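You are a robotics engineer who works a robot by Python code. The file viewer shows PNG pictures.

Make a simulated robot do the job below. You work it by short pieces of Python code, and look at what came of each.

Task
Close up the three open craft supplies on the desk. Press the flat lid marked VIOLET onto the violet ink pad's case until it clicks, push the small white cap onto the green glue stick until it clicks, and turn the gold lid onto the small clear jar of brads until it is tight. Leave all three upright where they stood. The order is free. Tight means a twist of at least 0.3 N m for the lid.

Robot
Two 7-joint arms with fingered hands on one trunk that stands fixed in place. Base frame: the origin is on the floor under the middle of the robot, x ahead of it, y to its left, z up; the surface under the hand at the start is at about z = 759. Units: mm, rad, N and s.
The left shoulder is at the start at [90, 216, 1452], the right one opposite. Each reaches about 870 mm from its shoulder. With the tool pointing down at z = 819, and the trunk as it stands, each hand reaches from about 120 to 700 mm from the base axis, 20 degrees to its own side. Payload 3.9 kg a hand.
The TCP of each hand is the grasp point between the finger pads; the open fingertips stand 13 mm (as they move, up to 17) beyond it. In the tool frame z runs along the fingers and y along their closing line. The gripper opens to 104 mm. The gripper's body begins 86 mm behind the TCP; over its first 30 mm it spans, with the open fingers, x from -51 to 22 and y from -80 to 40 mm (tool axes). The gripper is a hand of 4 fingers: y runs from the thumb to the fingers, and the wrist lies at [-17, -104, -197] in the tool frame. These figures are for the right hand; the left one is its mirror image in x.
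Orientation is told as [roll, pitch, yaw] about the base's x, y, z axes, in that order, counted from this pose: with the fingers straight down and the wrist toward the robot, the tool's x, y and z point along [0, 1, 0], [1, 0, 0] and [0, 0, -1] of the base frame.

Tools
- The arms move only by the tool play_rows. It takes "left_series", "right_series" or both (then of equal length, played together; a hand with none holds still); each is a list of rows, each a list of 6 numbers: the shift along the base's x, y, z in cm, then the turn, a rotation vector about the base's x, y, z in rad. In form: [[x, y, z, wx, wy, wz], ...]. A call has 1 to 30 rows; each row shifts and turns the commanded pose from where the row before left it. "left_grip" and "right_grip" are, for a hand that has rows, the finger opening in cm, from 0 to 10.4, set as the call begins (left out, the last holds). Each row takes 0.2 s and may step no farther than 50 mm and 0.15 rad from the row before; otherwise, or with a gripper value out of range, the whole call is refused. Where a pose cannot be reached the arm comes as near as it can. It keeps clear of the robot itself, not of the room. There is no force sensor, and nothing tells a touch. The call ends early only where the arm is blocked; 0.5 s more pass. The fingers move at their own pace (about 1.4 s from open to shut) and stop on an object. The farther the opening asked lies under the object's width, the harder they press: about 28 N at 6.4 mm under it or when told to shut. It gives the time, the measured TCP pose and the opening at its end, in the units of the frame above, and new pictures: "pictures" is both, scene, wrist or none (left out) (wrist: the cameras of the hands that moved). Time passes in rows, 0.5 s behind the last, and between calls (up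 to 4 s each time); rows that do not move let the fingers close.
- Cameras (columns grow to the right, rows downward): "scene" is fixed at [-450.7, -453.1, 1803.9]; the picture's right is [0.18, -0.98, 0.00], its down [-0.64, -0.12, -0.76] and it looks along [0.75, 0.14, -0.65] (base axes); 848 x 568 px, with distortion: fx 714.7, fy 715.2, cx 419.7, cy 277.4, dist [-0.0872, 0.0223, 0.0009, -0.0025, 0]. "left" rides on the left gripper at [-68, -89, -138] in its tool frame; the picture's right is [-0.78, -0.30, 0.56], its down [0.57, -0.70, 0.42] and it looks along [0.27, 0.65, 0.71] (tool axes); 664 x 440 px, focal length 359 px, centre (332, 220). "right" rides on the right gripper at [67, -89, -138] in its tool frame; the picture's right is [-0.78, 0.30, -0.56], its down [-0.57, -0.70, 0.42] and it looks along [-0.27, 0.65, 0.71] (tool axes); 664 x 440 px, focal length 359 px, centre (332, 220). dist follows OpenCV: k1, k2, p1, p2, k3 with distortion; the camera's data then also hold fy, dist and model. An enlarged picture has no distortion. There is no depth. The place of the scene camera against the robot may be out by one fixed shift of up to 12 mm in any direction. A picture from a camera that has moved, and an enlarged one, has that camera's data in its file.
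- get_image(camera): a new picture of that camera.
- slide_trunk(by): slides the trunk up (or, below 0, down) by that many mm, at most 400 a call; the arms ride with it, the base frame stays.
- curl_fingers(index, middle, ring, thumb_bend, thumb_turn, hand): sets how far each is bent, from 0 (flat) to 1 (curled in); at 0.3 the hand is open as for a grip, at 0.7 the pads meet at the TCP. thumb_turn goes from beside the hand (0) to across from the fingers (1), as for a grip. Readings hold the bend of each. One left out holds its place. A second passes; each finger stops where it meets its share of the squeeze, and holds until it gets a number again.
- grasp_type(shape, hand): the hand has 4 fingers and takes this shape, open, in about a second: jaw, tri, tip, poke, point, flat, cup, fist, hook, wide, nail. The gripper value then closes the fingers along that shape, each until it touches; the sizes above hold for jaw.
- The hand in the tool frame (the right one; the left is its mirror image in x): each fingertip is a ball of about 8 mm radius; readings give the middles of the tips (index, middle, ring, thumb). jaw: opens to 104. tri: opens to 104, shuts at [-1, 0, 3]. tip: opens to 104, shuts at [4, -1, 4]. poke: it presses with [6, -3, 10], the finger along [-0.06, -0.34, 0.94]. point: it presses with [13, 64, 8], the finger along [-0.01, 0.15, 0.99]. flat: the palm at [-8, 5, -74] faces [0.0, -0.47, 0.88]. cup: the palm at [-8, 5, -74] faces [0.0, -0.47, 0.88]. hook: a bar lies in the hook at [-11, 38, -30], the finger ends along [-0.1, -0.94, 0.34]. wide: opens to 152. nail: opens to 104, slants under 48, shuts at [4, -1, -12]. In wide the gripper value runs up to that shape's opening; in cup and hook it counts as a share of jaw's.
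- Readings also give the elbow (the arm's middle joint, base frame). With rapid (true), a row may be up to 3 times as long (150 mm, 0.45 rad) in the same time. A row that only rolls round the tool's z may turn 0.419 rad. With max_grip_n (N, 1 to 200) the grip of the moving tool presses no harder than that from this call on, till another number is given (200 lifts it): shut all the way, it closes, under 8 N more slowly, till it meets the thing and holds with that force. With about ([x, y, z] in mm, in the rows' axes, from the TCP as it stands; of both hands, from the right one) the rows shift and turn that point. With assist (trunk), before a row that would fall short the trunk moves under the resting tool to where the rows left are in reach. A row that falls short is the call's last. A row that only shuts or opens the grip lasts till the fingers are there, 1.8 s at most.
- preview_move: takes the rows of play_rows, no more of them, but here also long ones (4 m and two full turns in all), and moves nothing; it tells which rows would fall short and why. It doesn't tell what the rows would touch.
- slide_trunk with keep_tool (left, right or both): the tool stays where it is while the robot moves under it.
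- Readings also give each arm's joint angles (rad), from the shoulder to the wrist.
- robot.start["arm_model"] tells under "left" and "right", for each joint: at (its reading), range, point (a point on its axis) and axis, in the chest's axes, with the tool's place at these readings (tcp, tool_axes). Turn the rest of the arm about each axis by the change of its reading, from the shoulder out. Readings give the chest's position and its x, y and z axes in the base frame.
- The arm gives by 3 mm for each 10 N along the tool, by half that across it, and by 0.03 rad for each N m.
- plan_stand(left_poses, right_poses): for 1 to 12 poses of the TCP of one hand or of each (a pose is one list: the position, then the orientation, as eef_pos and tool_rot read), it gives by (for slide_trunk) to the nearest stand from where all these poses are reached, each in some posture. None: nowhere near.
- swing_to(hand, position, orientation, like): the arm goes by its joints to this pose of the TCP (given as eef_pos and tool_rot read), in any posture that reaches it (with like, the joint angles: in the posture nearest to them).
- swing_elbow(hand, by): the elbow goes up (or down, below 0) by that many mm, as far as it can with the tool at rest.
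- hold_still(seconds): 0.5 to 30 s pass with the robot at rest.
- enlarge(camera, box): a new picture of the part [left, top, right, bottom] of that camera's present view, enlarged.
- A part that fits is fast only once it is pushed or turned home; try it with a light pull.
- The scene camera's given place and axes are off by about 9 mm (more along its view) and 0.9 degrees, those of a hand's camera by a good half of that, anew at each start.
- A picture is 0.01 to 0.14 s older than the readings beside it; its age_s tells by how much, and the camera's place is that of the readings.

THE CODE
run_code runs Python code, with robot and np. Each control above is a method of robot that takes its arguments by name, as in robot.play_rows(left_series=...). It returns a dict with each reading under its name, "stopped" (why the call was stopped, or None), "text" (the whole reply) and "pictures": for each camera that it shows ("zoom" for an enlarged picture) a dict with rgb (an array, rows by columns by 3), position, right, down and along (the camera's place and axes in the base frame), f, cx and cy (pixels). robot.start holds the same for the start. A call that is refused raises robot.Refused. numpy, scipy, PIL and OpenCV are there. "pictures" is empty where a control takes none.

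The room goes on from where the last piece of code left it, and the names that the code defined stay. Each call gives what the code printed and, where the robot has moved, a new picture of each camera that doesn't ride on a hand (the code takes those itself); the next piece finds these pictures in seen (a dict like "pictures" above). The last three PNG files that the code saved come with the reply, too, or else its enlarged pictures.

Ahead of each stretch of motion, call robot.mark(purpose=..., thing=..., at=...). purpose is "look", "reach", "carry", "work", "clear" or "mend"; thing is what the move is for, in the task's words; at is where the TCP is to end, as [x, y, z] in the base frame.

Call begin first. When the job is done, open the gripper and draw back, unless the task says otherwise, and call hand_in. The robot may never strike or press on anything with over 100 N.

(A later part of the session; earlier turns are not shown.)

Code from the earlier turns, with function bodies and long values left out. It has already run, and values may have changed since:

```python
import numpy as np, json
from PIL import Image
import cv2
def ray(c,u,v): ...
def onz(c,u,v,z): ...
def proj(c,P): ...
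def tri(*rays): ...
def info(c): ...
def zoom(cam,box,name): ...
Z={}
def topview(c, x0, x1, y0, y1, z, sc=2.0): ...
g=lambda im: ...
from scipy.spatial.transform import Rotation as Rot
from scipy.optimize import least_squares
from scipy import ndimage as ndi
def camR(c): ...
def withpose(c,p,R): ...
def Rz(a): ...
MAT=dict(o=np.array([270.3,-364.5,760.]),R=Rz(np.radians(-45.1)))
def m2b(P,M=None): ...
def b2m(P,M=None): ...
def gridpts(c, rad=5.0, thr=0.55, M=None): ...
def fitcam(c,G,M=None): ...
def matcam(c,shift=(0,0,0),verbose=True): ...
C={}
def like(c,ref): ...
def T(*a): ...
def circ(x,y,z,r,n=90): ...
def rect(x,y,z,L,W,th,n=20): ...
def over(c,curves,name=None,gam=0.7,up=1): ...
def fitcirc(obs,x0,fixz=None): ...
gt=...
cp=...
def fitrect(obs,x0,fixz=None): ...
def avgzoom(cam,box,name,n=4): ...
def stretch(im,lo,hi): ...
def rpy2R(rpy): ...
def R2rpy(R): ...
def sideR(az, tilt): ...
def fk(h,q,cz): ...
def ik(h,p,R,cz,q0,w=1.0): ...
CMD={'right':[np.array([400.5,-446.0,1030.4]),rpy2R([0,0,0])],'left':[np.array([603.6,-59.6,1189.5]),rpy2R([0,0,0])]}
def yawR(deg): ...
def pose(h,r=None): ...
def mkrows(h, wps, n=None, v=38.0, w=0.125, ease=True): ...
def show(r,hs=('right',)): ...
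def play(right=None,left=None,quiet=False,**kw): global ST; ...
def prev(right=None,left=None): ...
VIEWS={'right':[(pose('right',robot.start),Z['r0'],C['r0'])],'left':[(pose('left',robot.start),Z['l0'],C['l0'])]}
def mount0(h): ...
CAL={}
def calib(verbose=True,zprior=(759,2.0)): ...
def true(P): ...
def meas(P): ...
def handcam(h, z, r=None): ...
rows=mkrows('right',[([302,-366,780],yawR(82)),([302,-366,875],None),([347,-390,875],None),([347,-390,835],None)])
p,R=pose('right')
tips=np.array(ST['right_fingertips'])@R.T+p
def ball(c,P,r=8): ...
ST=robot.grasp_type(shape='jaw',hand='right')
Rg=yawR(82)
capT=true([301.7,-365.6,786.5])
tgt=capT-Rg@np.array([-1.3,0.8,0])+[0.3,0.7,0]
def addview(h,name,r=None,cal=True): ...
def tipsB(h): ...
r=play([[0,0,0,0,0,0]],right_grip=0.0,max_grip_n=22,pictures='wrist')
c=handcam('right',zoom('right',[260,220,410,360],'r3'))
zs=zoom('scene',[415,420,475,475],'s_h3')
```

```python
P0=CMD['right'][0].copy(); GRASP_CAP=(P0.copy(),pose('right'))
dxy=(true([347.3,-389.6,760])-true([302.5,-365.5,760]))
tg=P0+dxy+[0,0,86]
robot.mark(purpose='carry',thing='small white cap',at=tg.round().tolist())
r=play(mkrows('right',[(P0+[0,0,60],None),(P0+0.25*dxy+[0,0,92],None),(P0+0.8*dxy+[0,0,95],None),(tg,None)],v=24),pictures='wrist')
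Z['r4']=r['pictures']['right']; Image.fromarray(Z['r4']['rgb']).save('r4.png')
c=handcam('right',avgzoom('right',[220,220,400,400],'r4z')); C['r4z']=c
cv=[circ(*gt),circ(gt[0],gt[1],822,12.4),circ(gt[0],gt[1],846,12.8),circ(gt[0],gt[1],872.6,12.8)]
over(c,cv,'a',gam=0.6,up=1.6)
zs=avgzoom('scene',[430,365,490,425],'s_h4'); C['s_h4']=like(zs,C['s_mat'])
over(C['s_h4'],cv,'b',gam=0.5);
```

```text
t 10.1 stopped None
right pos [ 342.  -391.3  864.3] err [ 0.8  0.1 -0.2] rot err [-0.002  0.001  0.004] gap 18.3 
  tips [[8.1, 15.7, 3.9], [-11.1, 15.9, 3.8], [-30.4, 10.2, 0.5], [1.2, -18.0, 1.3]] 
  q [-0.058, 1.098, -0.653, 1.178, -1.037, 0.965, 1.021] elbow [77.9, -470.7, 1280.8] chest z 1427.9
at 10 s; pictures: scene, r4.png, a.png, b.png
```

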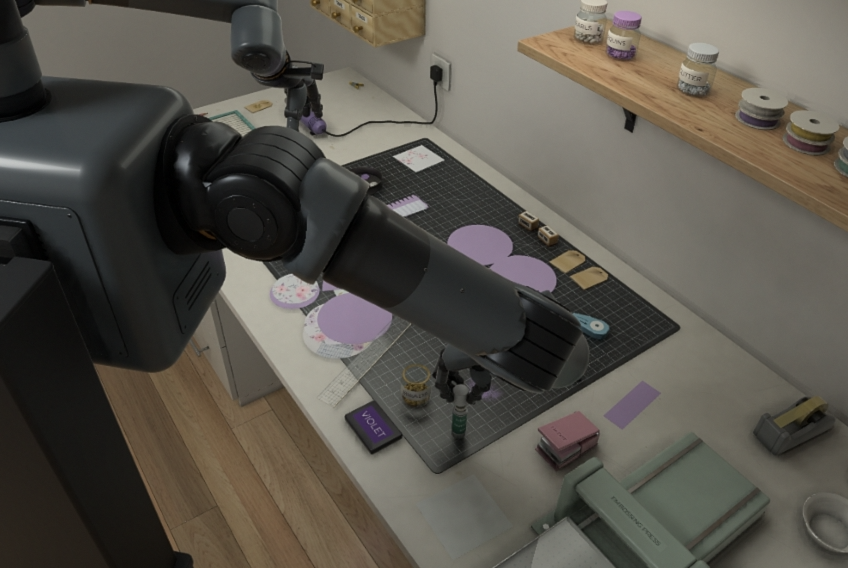

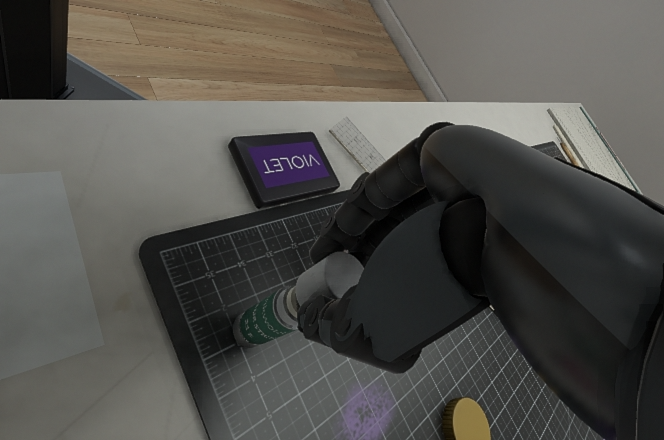

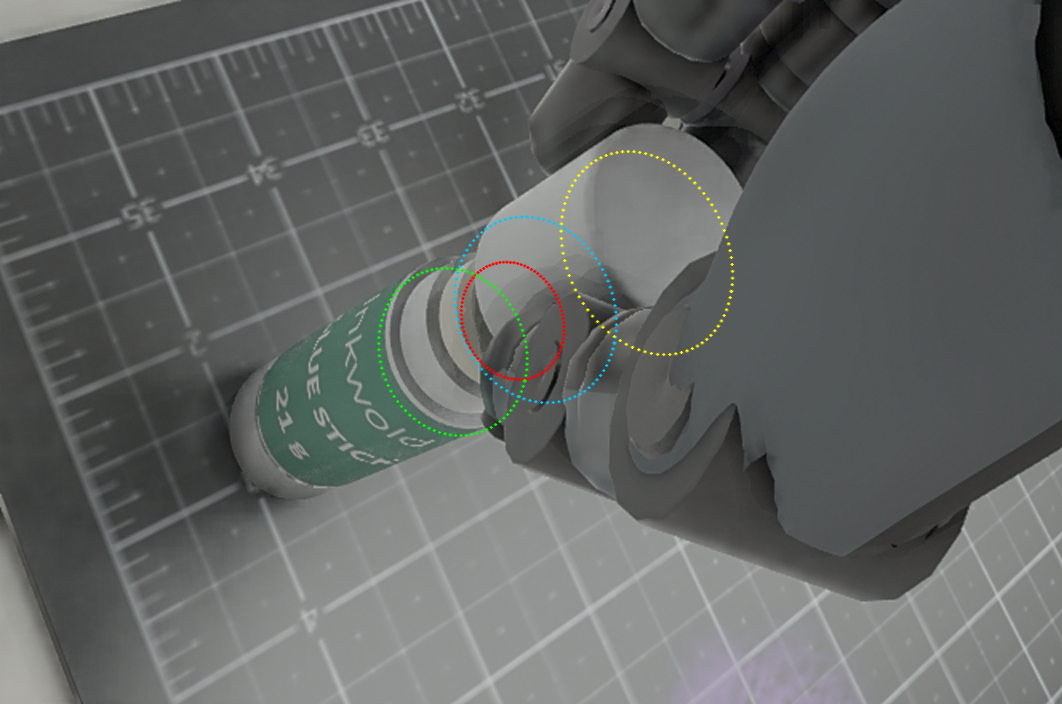

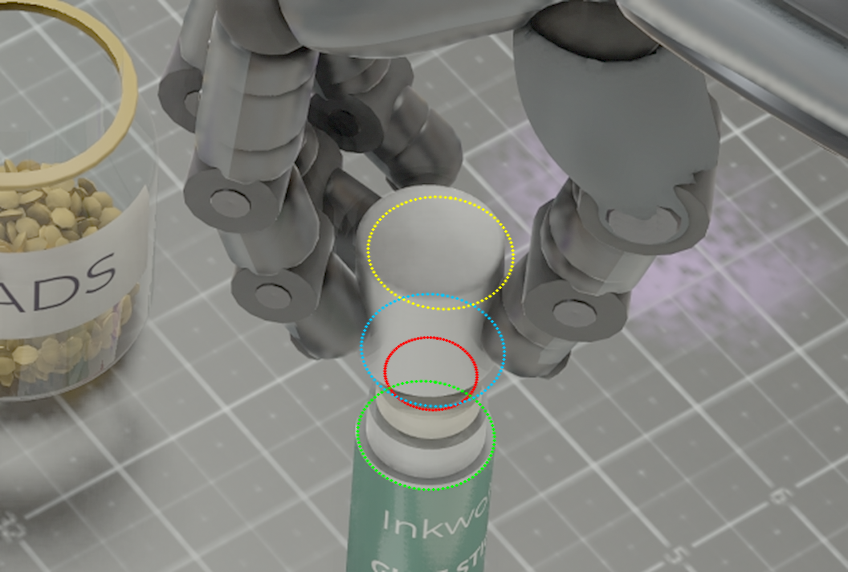

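```python
c=addview('right','r4',r)
C['r4z']=like(Z['r4z'],C['r4'])
c=avgzoom('right',[280,230,390,340],'r4y'); C['r4y']=like(c,C['r4'])
def ticks(im,step=50):
    im=np.ascontiguousarray(im.copy()); H,W=im.shape[:2]
    for x in range(0,W,step):
        for y in range(0,H,step): cv2.circle(im,(x,y),1,(255,0,0) if x%100==0 and y%100==0 else (0,160,255),-1)
    for x in range(0,W,100): cv2.putText(im,str(x),(x+2,12),0,0.4,(255,255,0),1)
    for y in range(100,H,100): cv2.putText(im,str(y),(2,y-2),0,0.4,(255,255,0),1)
    return im
Image.fromarray(ticks(stretch(C['r4y']['rgb'],10,150))).save('a.png')
c=avgzoom('scene',[445,378,477,412],'s_h4y'); C['s_h4y']=like(c,C['s_mat'])
Image.fromarray(ticks(stretch(c['rgb'],10,150))).save('b.png'); print(c['rgb'].shape,c['f'])
```

```text
29 med err 0.05 dp [ 0.3 -0.5 -1.7] drot deg [-0.03  0.07  0.01]
cam in tool [  67.385  -87.991 -139.757]
mat [-4.668 -1.875 -2.479  0.003] +- [0.442 0.408 1.46  0.003]
right [-1.457 -3.272  0.186  0.006 -0.     0.002] +- [0.388 0.465 1.472 0.001 0.001 0.003]
left [ 2.505  0.755 -3.434  0.004 -0.004 -0.004] +- [0.819 1.144 1.495 0.001 0.001 0.003]
view noise
 [[-0.061 -0.057  1.221 -0.432  0.259 -0.124]
 [ 0.038  0.202 -0.251  0.082 -0.993 -0.104]
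 [ 0.012 -0.179 -0.972 -0.43   1.317  0.141]
 [ 0.01   0.034  0.047 -0.338  0.307  0.208]]
(572, 848, 3) 10650.1
at 10 s; pictures: a.png, b.png
```

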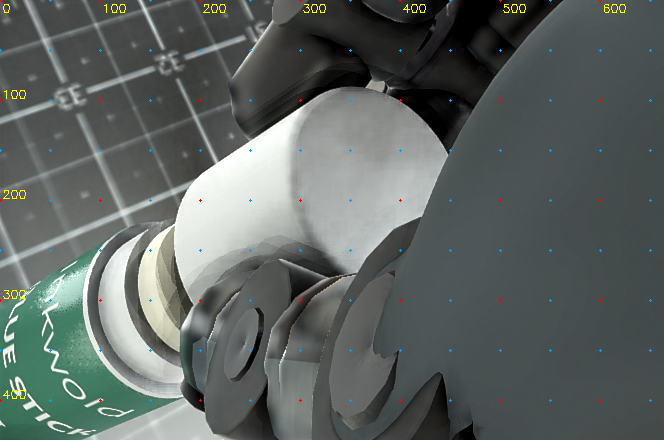

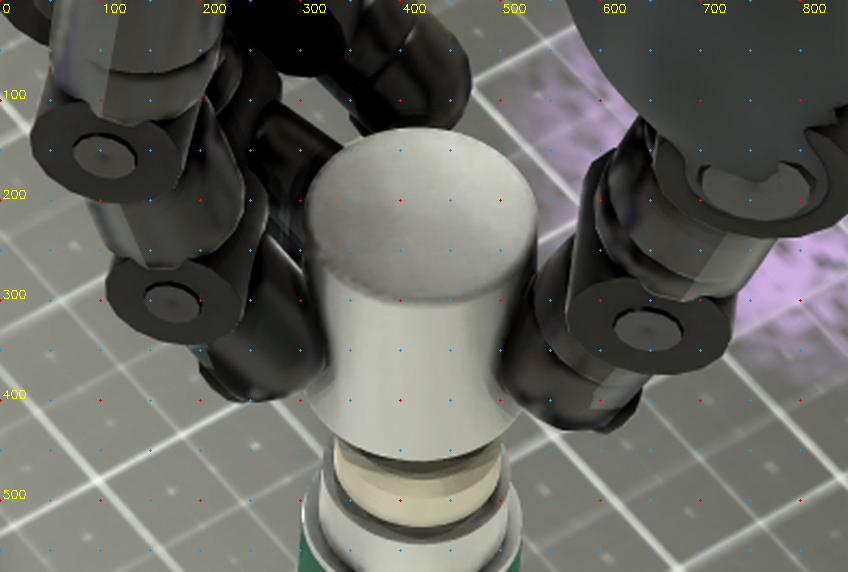

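```python
from scipy.spatial import ConvexHull
def cylpts(x,prof,n=120):
    R=Rot.from_rotvec([x[3],x[4],0]).as_matrix()
    return [circ(0,0,zz,rr,n)@R.T+x[:3] for zz,rr in prof]
def hulld(c,P,pts):
    H=ConvexHull(proj(c,P)); dist=np.linalg.norm(P.mean(0)-c['position'])
    return (np.array(pts)@H.equations[:,:2].T+H.equations[:,2]).max(1)*dist/c['f']
def snap(c,P,pts,rad=5):
    # move picked points to the strongest edge along the hull normal
    H=ConvexHull(proj(c,P)); g=ndi.gaussian_filter(c['rgb'].astype(float),(1,1,0)); out=[]
    for q in np.array(pts,float):
        nrm=H.equations[(H.equations[:,:2]@q+H.equations[:,2]).argmax(),:2]; t=np.arange(-rad,rad+.1,.25)
        pr=np.stack([ndi.map_coordinates(g[...,k],[q[1]+t*nrm[1],q[0]+t*nrm[0]],order=1) for k in range(3)],1)
        out.append(q+nrm*t[np.linalg.norm(np.gradient(pr,axis=0),axis=1).argmax()])
    return np.array(out)
def fitcyl(obs,x0,prof,dosnap=True,prior=None):
    def f(x):
        P=np.concatenate(cylpts(x,prof(x))); o=[hulld(C[n],P,pts) for n,pts in obs.items()]
        if prior: o.append(prior(x))
        return np.concatenate(o)
    s=least_squares(f,x0,diff_step=None,x_scale=[1,1,1,.03,.03]+[1]*(len(x0)-5))
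    if dosnap:
        P=np.concatenate(cylpts(s.x,prof(s.x))); obs={n:snap(C[n],P,p) for n,p in obs.items()}
        s=least_squares(f,s.x,x_scale=[1,1,1,.03,.03]+[1]*(len(x0)-5))
    print(s.x,'tilt deg',np.degrees(s.x[3:5]),'rms',np.sqrt(np.mean(s.fun**2)).round(3)); return s.x
capprof=lambda x:[(0,x[5]),(x[6]-1,x[5]),(x[6],x[5]-1)]
# the cap as it stood on the mat, for its size
x0=fitcyl({'s_glue':[(358,336),(315,352),(300,385),(416,385),(403,353),(298,450),(412,450),(356,499),(320,486),(392,486)],'r_h1':[(205,242),(243,287),(232,254),(139,297),(175,338),(148,324),(160,261),(215,326)]},[301.7,-365.6,760,0,0,12.8,26.5],capprof,prior=lambda x:[x[3]*100,x[4]*100])
xc=fitcyl({'r4y':[(175,235),(180,205),(192,183),(178,262),(240,148),(280,121),(320,94),(350,87),(415,112),(440,140)],'s_h4y':[(418,127),(350,150),(307,200),(490,150),(537,205),(425,461),(350,441),(500,432),(315,405)]},[348,-389,847,0,0,x0[5],x0[6]],capprof,prior=lambda x:[(x[5]-x0[5])*2,(x[6]-x0[6])*2])
cv=cylpts(xc,capprof(xc))+[circ(gt[0],gt[1],822,12.4),circ(gt[0],gt[1],837.5,9.4)]
over(C['r4y'],cv,'a',up=1.5);over(C['s_h4y'],cv,'b');
gs=fitcyl({'s_glue':[(434,312),(440,335),(487,353),(530,338),(540,315),(438,250),(442,170),(548,230),(554,160)],'r4z':[(144,265),(152,292),(180,311),(165,228),(200,206),(240,293),(280,277)],'r_glue':[(377,243),(390,280),(425,298),(385,205),(490,281),(581,165),(560,122),(505,112)]},[347.3,-389.6,760,0,0,12.3,62],lambda x:[(0.5,x[5]),(x[6],x[5])],prior=lambda x:[x[3]*100,x[4]*100,x[2]-760])
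```

```text
[ 301.677 -365.486  759.933   -0.001    0.      13.063   27.2  ] tilt deg [-0.037  0.001] rms 0.141
[ 347.672 -388.441  848.355   -0.022   -0.005   13.122   27.237] tilt deg [-1.264 -0.275] rms 0.112
[ 346.619 -389.7    759.227   -0.       0.002   12.325   65.16 ] tilt deg [-0.029  0.115] rms 0.579
at 10 s; pictures: a.png, b.png
```

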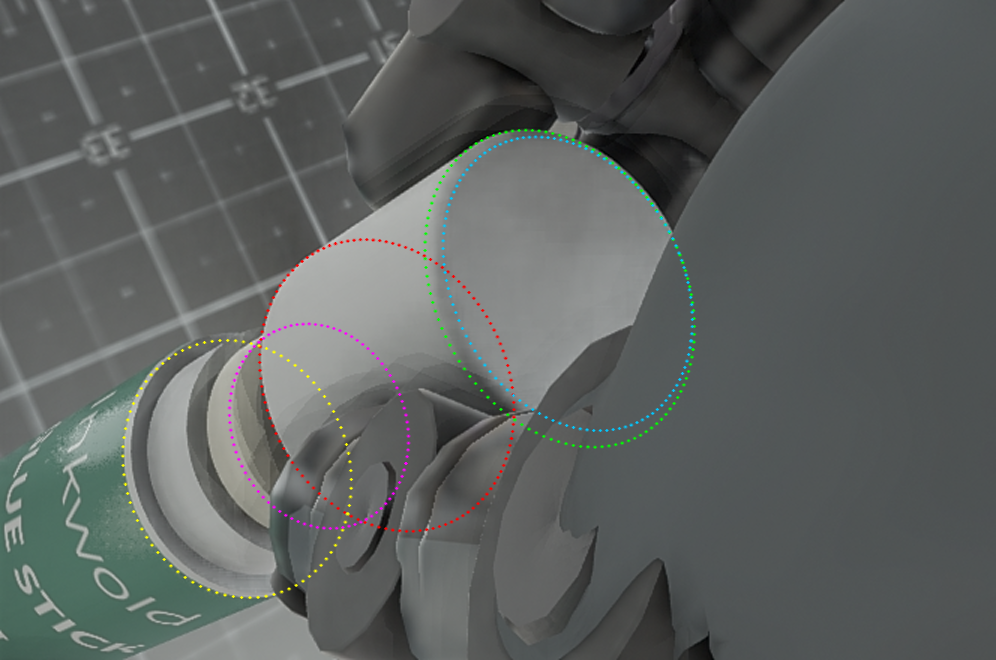

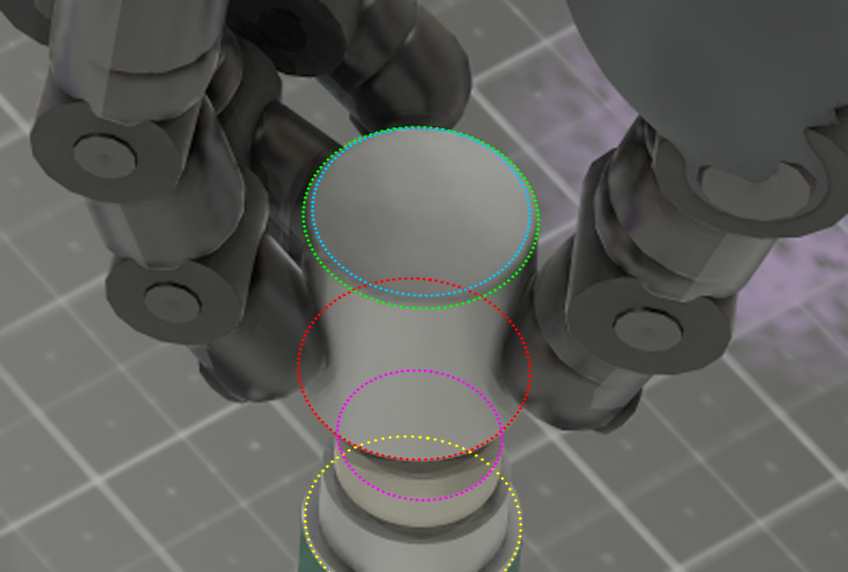

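```python
P0=CMD['right'][0].copy(); Rn=Rot.from_rotvec([0.02,0.004,0]).as_matrix()@CMD['right'][1]
robot.mark(purpose='carry',thing='small white cap',at=(P0+[-0.5,-1.5,-15]).round().tolist())
r=play([[-0.035,-0.1,-0.2,0.012,0.002,0],[-0.015,-0.05,-0.35,0.008,0.002,0],[0,0,-0.35,0,0,0],[0,0,-0.3,0,0,0],[0,0,-0.3,0,0,0]],pictures='wrist')
Z['r5']=r['pictures']['right']; C['r5']=matcam(handcam('right',Z['r5']))
c=avgzoom('right',[280,230,390,340],'r5y'); C['r5y']=like(c,C['r5'])
c=avgzoom('scene',[445,385,477,419],'s_h5y'); C['s_h5y']=like(c,C['s_mat'])
xe=np.array([347.1,-389.5,833.4,0,0,13.1,27.2])
cv=cylpts(xe,capprof(xe))+[circ(347.1,-389.5,822,12.5)]
over(C['r5y'],cv,'a',up=1.5);over(C['s_h5y'],cv,'b');
```

```text
t 11.4 stopped None
right pos [ 341.6 -392.2  851.9] err [0.9 0.7 2.4] rot err [-0.004  0.001  0.003] gap 18.3 
  tips [[8.1, 15.7, 3.9], [-11.1, 15.9, 3.8], [-30.4, 10.2, 0.5], [1.2, -18.0, 1.3]] 
  q [-0.03, 1.045, -0.667, 1.087, -1.023, 0.995, 0.969] elbow [85.9, -465.6, 1267.8] chest z 1427.9
26 med err 0.05 dp [-0.2 -0.2 -0.2] drot deg [-0.04  0.01 -0.  ]
at 11 s; pictures: scene, a.png, b.png
```

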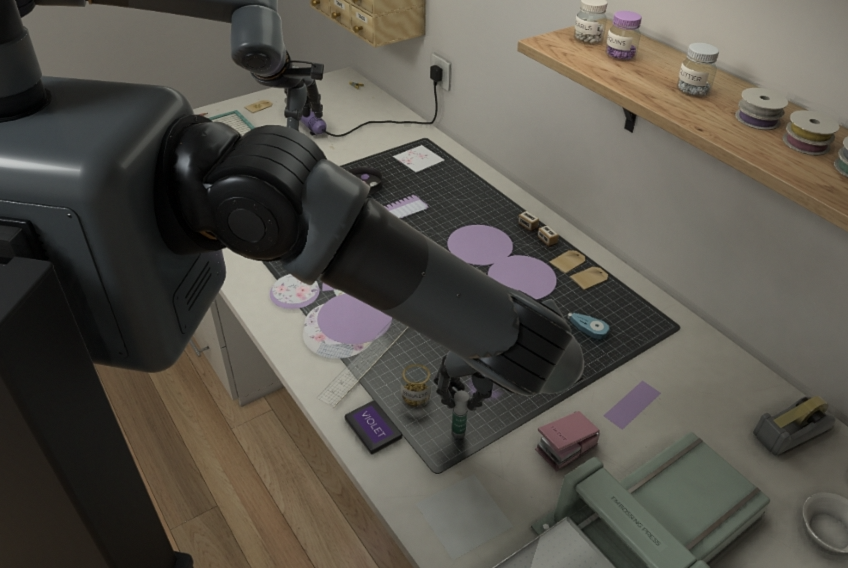

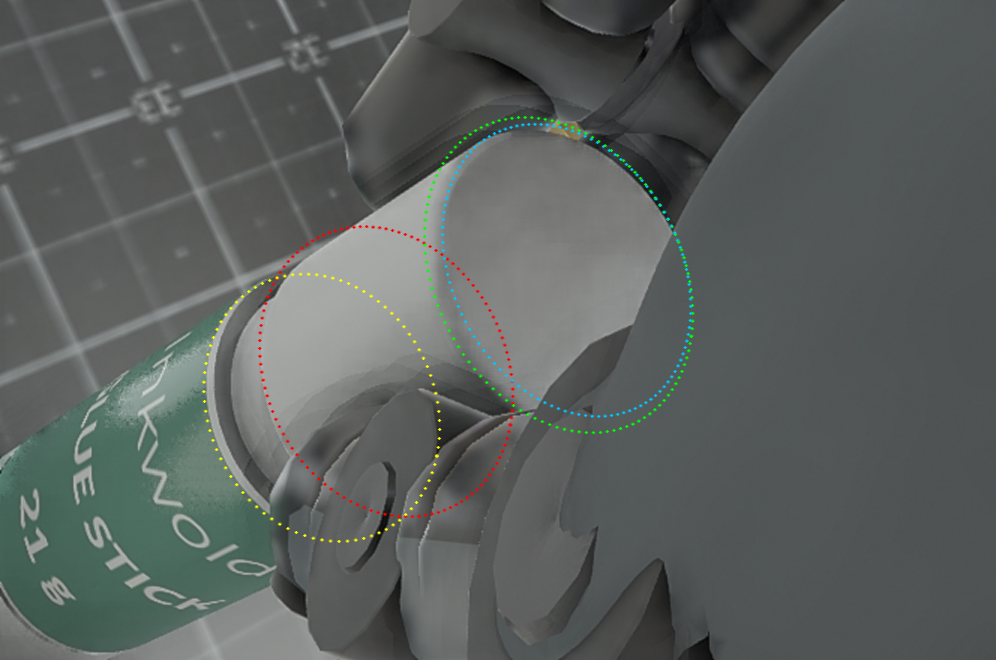

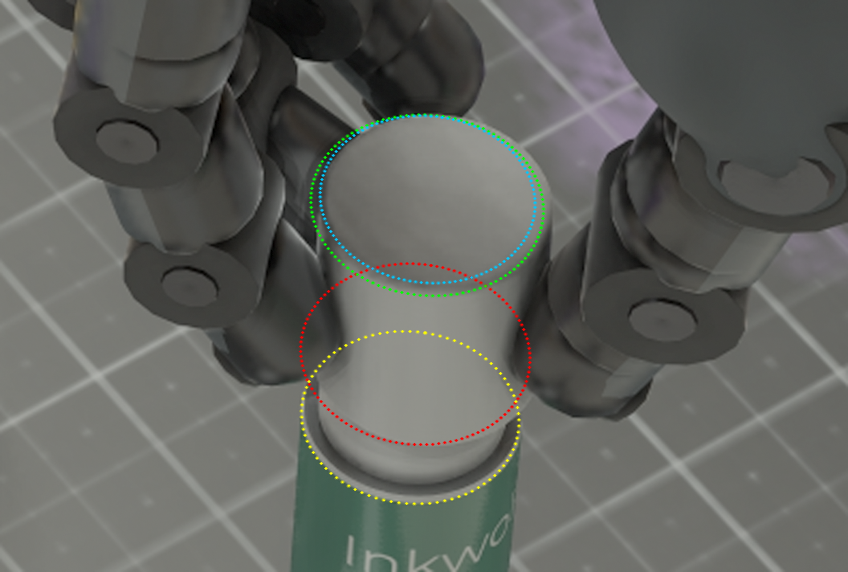

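```python
def toolM(h,c):
    # tool pose (measuring frame) from a mat-fitted hand camera
    return c['position']-camR(c)@MOUNT[h][1].T@MOUNT[h][0], camR(c)@MOUNT[h][1].T
def setmount():
    global MOUNT; MOUNT={}
    for h in ('right','left'):
        ps=[];Rs=[]
        for (p,R),z,c in VIEWS[h]:
            Rm=MAT['R']@CAL['M']['R'].T@R
            ps.append(Rm.T@(c['position']-meas(p))); Rs.append(Rm.T@camR(c))
        MOUNT[h]=(np.mean(ps,0),Rot.from_matrix(np.array(Rs)).mean().as_matrix()); print(h,np.array(ps))
VIEWS['right'].append((pose('right'),Z['r5'],C['r5'])); calib(False); setmount()
p4,R4=toolM('right',C['r4']); p5,R5=toolM('right',C['r5'])
print('true',true(p4),true(p5),'cmd',CMD['right'][0],'moved',p5-p4,Rot.from_matrix(R5@R4.T).as_rotvec())
capb=R4.T@(xc[:3]-p4); capax=R4.T@Rot.from_rotvec([xc[3],xc[4],0]).as_matrix()[:,2]
print('cap bottom now',p5+R5@capb,'axis',R5@capax)
xc5=fitcyl({'r5y':[(178,222),(192,183),(240,148),(280,121),(320,94),(350,87),(415,112),(440,140)],'s_h5y':[(430,114),(360,136),(318,190),(505,137),(551,200),(531,395)]},[347,-390,833,0,0,x0[5],x0[6]],capprof,prior=lambda x:[(x[5]-x0[5])*2,(x[6]-x0[6])*2,x[3]*10,x[4]*10])
```

```text
right [[  65.673  -92.092 -137.82 ]
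 [  64.868  -90.769 -137.577]
 [  65.772  -91.199 -138.445]
 [  65.172  -92.915 -135.687]]
left [[ -65.41   -88.044 -141.314]]
true [ 341.73  -390.572  865.471] [ 341.653 -393.103  850.359] cmd [ 340.702 -392.924  849.5  ] moved [ -0.086  -2.53  -15.112] [ 0.018  0.003 -0.   ]
cap bottom now [ 347.52  -390.616  833.254] axis [-0.001  0.004  1.   ]
[ 347.296 -390.921  833.305   -0.025    0.014   13.009   27.218] tilt deg [-1.41  0.82] rms 0.224
at 11 s; pictures: none, as the robot has not moved
```

```python
robot.mark(purpose='work',thing='small white cap onto the green glue stick',at=(CMD['right'][0]+[0,1,-16]).round().tolist())
r=play([[-0.03,0.1,-0.05,0,0,0],[0,0,-0.15,0,0,0],[0,0,-0.3,0,0,0],[0,0,-0.3,0,0,0],[0,0,-0.3,0,0,0]],pictures='wrist')
def look(name,h='right'):
    Z[name]=robot.get_image(camera=h)['pictures'][h]; C[name]=matcam(handcam(h,Z[name])); p,R=toolM(h,C[name])
    print('tool(true)',true(p),'minus cmd',true(p)-CMD[h][0]); return p,R
def capcheck(n):
    p,R=look('r'+n); print('cap bottom if not slipped',p+R@capb,'axis',R@capax)
    c=avgzoom('right',[280,230,390,340],'r%sy'%n); C['r%sy'%n]=like(c,C['r'+n])
    c=avgzoom('scene',[445,388,477,422],'s_h%sy'%n); C['s_h%sy'%n]=like(c,C['s_mat'])
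    xe=np.array([347.1,-389.5,822,0,0,13.1,27.2])
    cv=cylpts(xe,capprof(xe))
    over(C['r%sy'%n],cv,'a',up=1.5);over(C['s_h%sy'%n],cv,'b');
capcheck('6')
```

```text
t 12.8 stopped None
right pos [ 341.  -391.5  840. ] err [0.6 0.4 1.5] rot err [-0.002  0.002 -0.   ] gap 18.3 
  tips [[8.1, 15.7, 3.9], [-11.1, 15.0, 3.4], [-30.4, 10.2, 0.5], [1.2, -18.0, 1.3]] 
  q [-0.016, 1.016, -0.677, 1.045, -1.025, 0.997, 0.946] elbow [88.3, -459.2, 1262.7] chest z 1427.8
26 med err 0.06 dp [ 0.5  1.3 -0.1] drot deg [0.06 0.06 0.05]
tool(true) [ 340.754 -391.773  840.564] minus cmd [0.352 0.152 2.064]
cap bottom if not slipped [ 346.619 -389.274  823.459] axis [-0.001  0.003  1.   ]
at 13 s; pictures: scene, a.png, b.png
```

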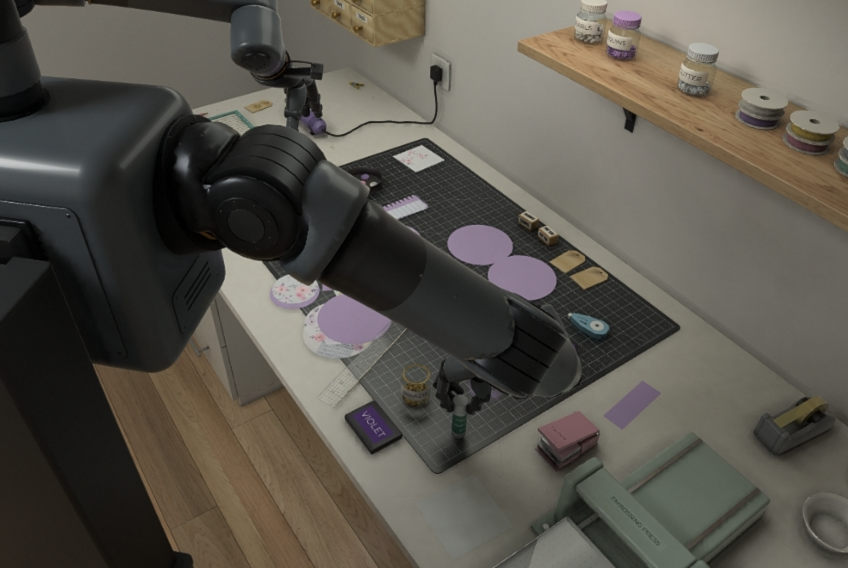

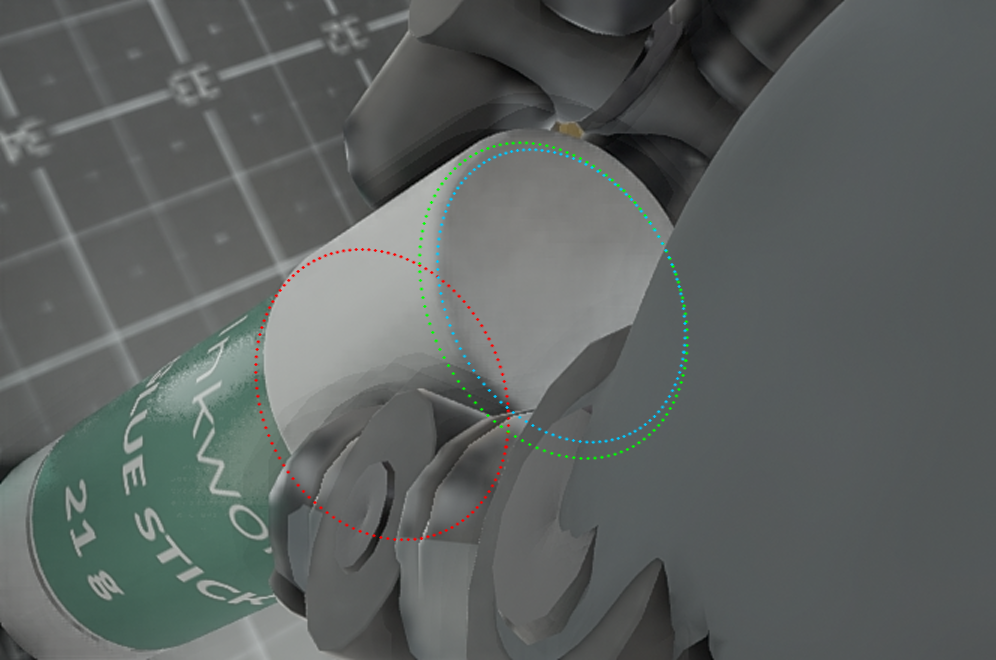

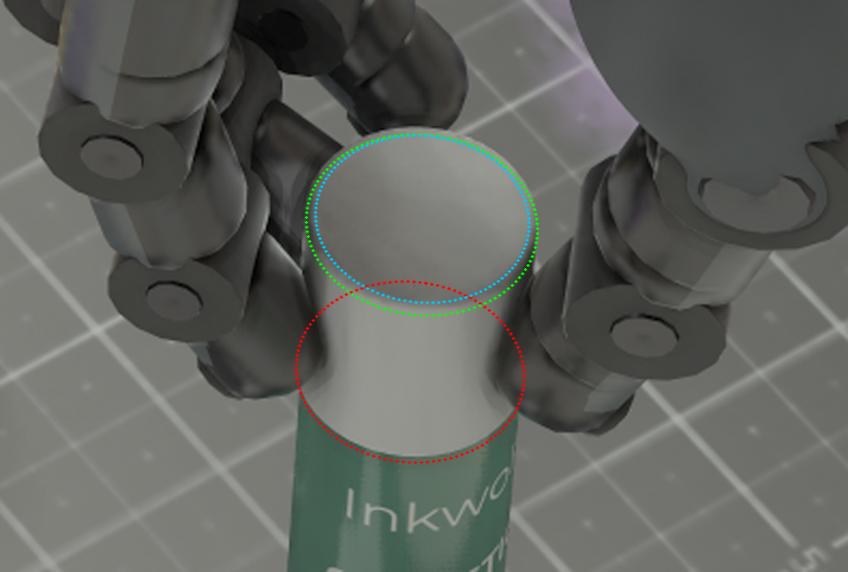

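```python
r=play([[0,0,-0.2,0,0,0],[0,0,-0.2,0,0,0],[0,0,-0.2,0,0,0]],pictures='wrist')
capcheck('7')
```

```text
t 13.7 stopped None
right pos [ 341.  -392.1  840. ] err [ 0.6 -0.2  7.5] rot err [-0.003 -0.002  0.001] gap 18.5 
  tips [[7.8, 14.5, 2.8], [-10.5, 15.8, 3.7], [-30.4, 10.2, 0.5], [1.2, -18.0, 1.3]] 
  q [-0.012, 1.009, -0.679, 1.033, -1.021, 0.998, 0.937] elbow [89.9, -457.3, 1259.7] chest z 1428.8
26 med err 0.05 dp [ 0.1  0.9 -0.5] drot deg [-0.01 -0.03  0.06]
tool(true) [ 340.938 -391.569  839.086] minus cmd [0.536 0.356 6.586]
cap bottom if not slipped [ 346.873 -389.068  821.985] axis [-0.005  0.003  1.   ]
at 14 s; pictures: scene, a.png, b.png
```

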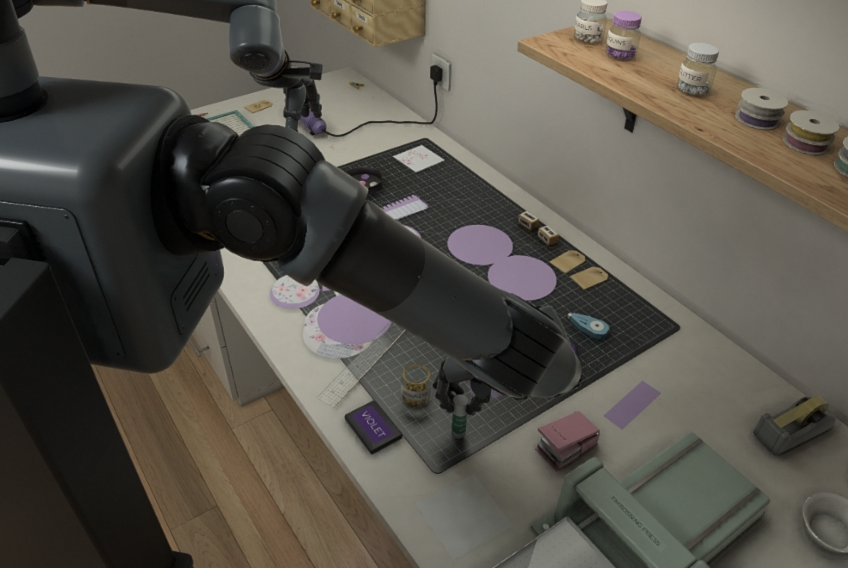

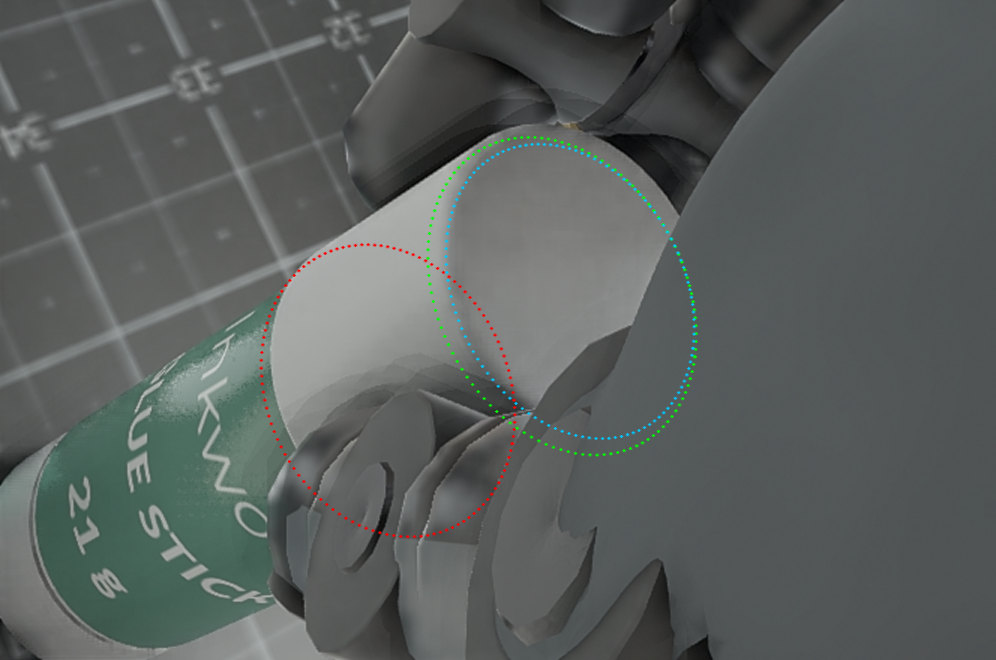

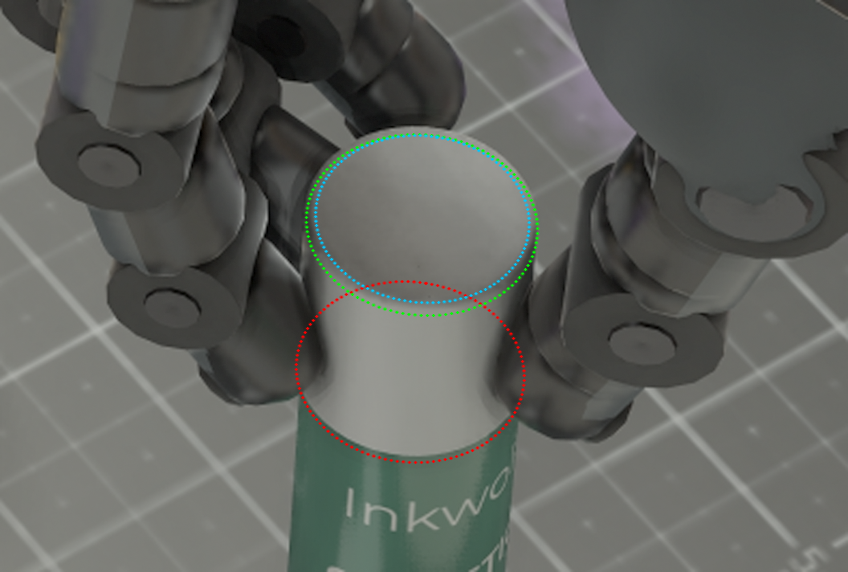

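```python
c=avgzoom('scene',[440,385,480,445],'s_g7'); C['s_g7']=like(c,C['s_mat'])
r=play([[0,0,-0.2,0,0,0],[0,0,-0.2,0,0,0]])
p8,R8=look('r8')
c=avgzoom('scene',[440,385,480,445],'s_g8'); C['s_g8']=like(c,C['s_mat'])
r=play([[0,0,0.45,0,0,0],[0,0,0.5,0,0,0],[0,0,0.25,0,0,0],[0,0,0.15,0,0,0]])
p9,R9=look('r9')
c=avgzoom('scene',[440,385,480,445],'s_g9'); C['s_g9']=like(c,C['s_mat'])
xe=np.array([347.1,-389.5,823.4,0,0,13.1,27.2]); cv=cylpts(xe,capprof(xe))[::2]+[circ(347.1,-389.5,760,12.4)]
Image.fromarray(np.hstack([over(C[n],cv)[:,270:580] for n in('s_g7','s_g8','s_g9')])).save('a.png')
over(C['r9'],cv,'b',up=1.6);
```

```text
t 14.4 stopped None
right pos [ 340.4 -391.1  836. ] err [-0.   0.8  7.5] rot err [-0.003 -0.002  0.001] gap 18.8 
  tips [[7.8, 14.5, 2.8], [-10.5, 15.8, 3.7], [-30.4, 10.2, 0.5], [1.2, -18.0, 1.3]] 
  q [-0.009, 1.002, -0.681, 1.023, -1.021, 0.998, 0.932] elbow [90.0, -457.7, 1256.7] chest z 1428.7
27 med err 0.05 dp [-0.4  1.4  0.9] drot deg [-0.06  0.    0.11]
tool(true) [ 341.044 -391.314  837.547] minus cmd [0.642 0.61  9.047]
t 15.4 stopped None
right pos [ 339.7 -391.9  842.7] err [-0.7  0.   0.7] rot err [-0.003  0.001 -0.   ] gap 18.2 
  tips [[7.8, 14.5, 2.8], [-10.5, 15.8, 3.7], [-30.4, 10.2, 0.5], [0.3, -18.8, 1.8]] 
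  q [-0.023, 1.025, -0.677, 1.061, -1.023, 0.99, 0.953] elbow [89.3, -459.3, 1261.5] chest z 1427.4
26 med err 0.05 dp [-0.1  0.7  0. ] drot deg [0.04 0.04 0.14]
tool(true) [ 339.923 -391.615  841.606] minus cmd [-0.479  0.309 -0.394]
at 15 s; pictures: scene, a.png, b.png
```

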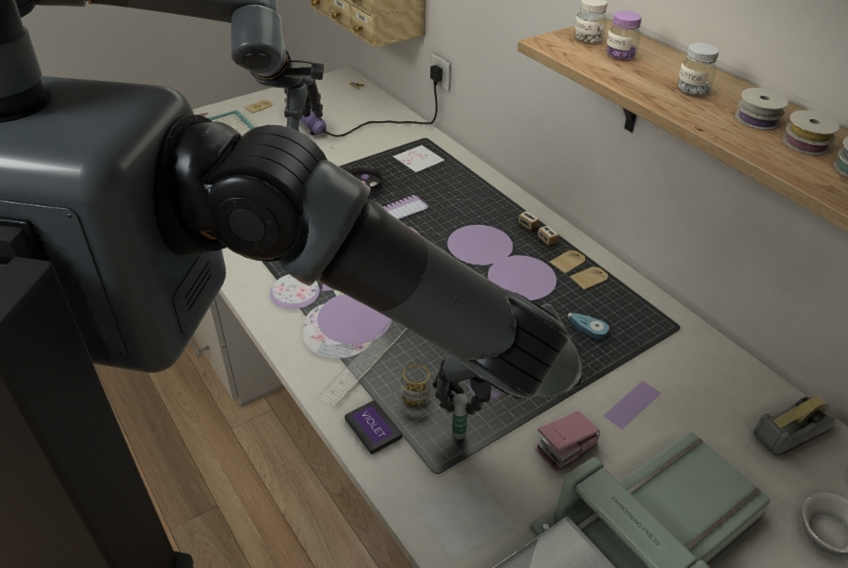

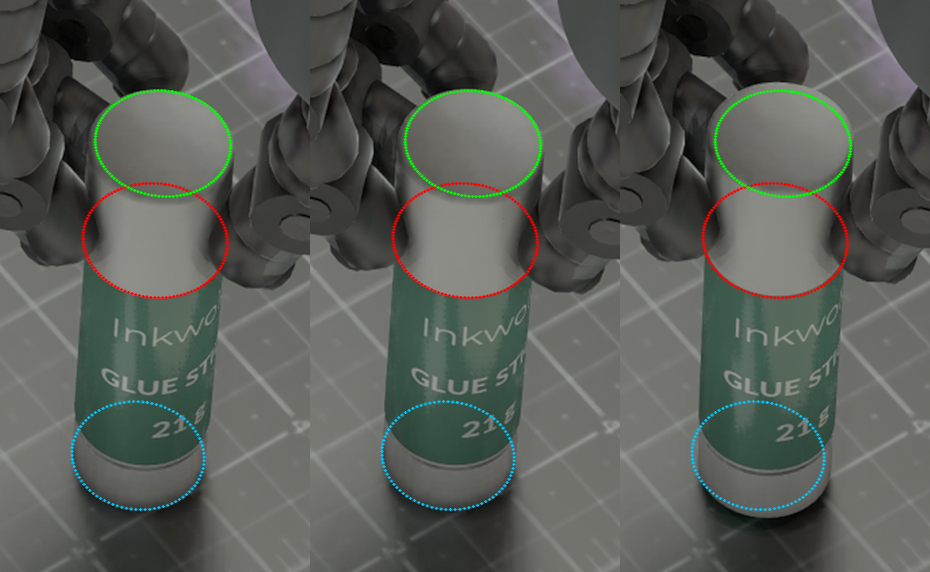

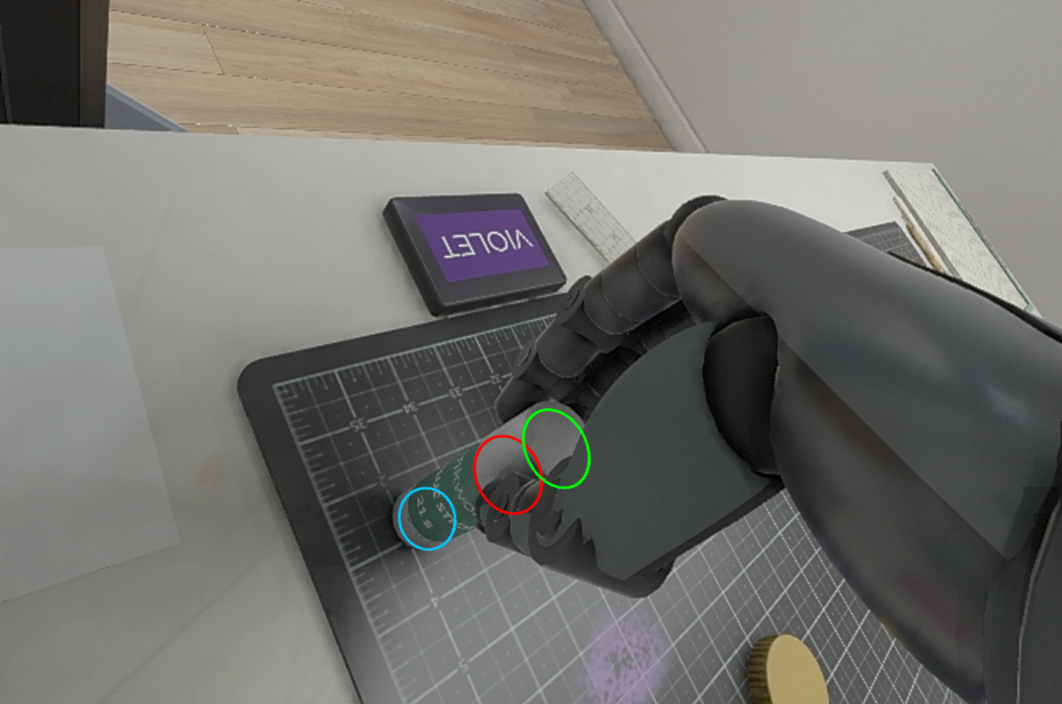

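```python
c=avgzoom('right',[230,230,390,360],'r9y'); C['r9y']=like(c,C['r9'])
Image.fromarray(ticks(stretch(c['rgb'],10,150))).save('a.png')
Image.fromarray(ticks(stretch(C['s_g9']['rgb'],10,150))).save('b.png')
```

```text
at 15 s; pictures: a.png, b.png
```

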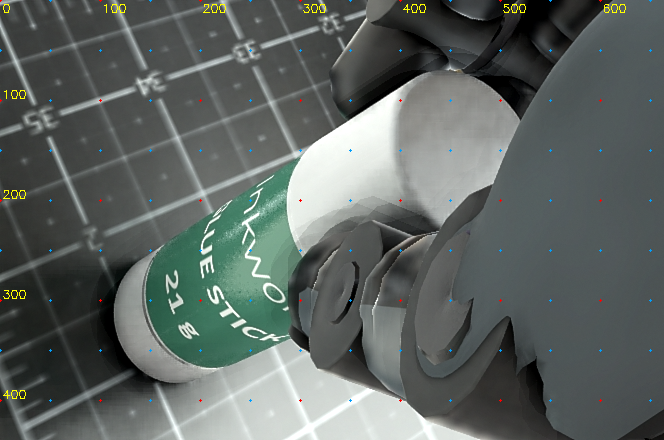

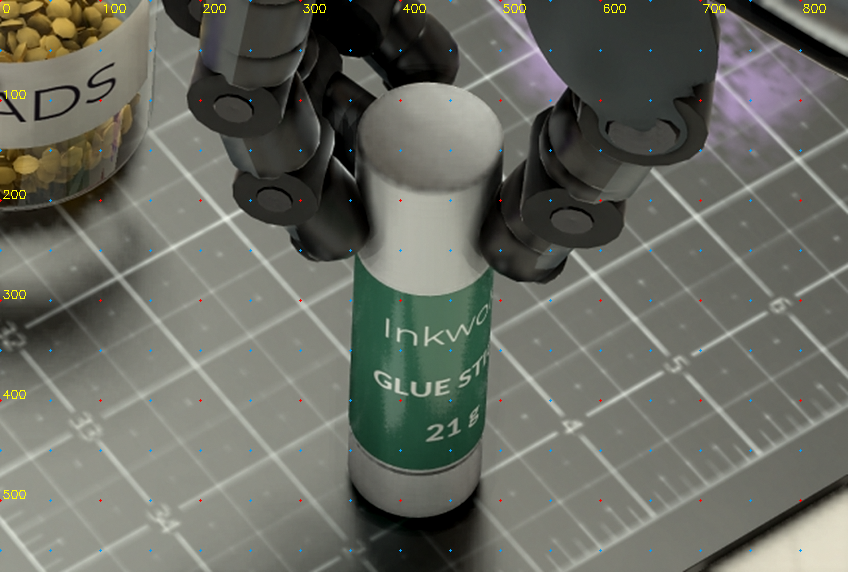

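```python
xs_=fitcyl({'r9y':[(114,310),(125,275),(130,358),(175,383),(200,378),(420,77),(452,70),(490,85),(515,115)],'s_g9':[(430,83),(380,98),(357,135),(478,98),(503,135),(349,470),(370,503),(415,517),(462,503),(481,470)]},[344,-391,762,0,0,90.6],lambda x:[(0,11.6),(0.8,12.4),(x[5]-1,13.1),(x[5],12.1)],prior=lambda x:[(x[5]-90.6)*0.3])
```

```text
[ 343.797 -391.123  761.353   -0.021    0.026   92.829] tilt deg [-1.19   1.466] rms 0.215
at 15 s; pictures: none, as the robot has not moved
```

```python
robot.mark(purpose='carry',thing='green glue stick',at=(CMD['right'][0]+[0,0,-3]).round().tolist())
r=play([[0.02,0,-0.1,0.012,-0.018,0],[0.02,0,-0.12,0.008,-0.012,0],[0,0,-0.12,0,0,0]])
p10,R10=look('r10')
c=avgzoom('scene',[440,385,480,445],'s_g10'); C['s_g10']=like(c,C['s_mat'])
over(C['s_g10'],cv,'a')
c=avgzoom('right',[230,110,370,210],'r10lid'); C['r10lid']=like(c,C['r10'])
Image.fromarray(ticks(stretch(c['rgb'],0,130))).save('b.png')
```

```text
t 16.3 stopped None
right pos [ 340.5 -392.1  839. ] err [-0.3 -0.2  0.4] rot err [-0.004  0.002  0.001] gap 18.2 
  tips [[7.8, 14.5, 2.8], [-10.5, 15.8, 3.7], [-30.4, 10.2, 0.5], [0.3, -18.8, 1.8]] 
  q [-0.037, 1.007, -0.658, 1.04, -0.998, 0.997, 0.899] elbow [87.3, -456.9, 1261.4] chest z 1427.6
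24 med err 0.05 dp [-0.4  1.  -0.6] drot deg [ 0.1   0.12 -0.05]
tool(true) [ 340.29  -392.585  839.269] minus cmd [-0.511 -0.661  0.669]
at 16 s; pictures: scene, a.png, b.png
```

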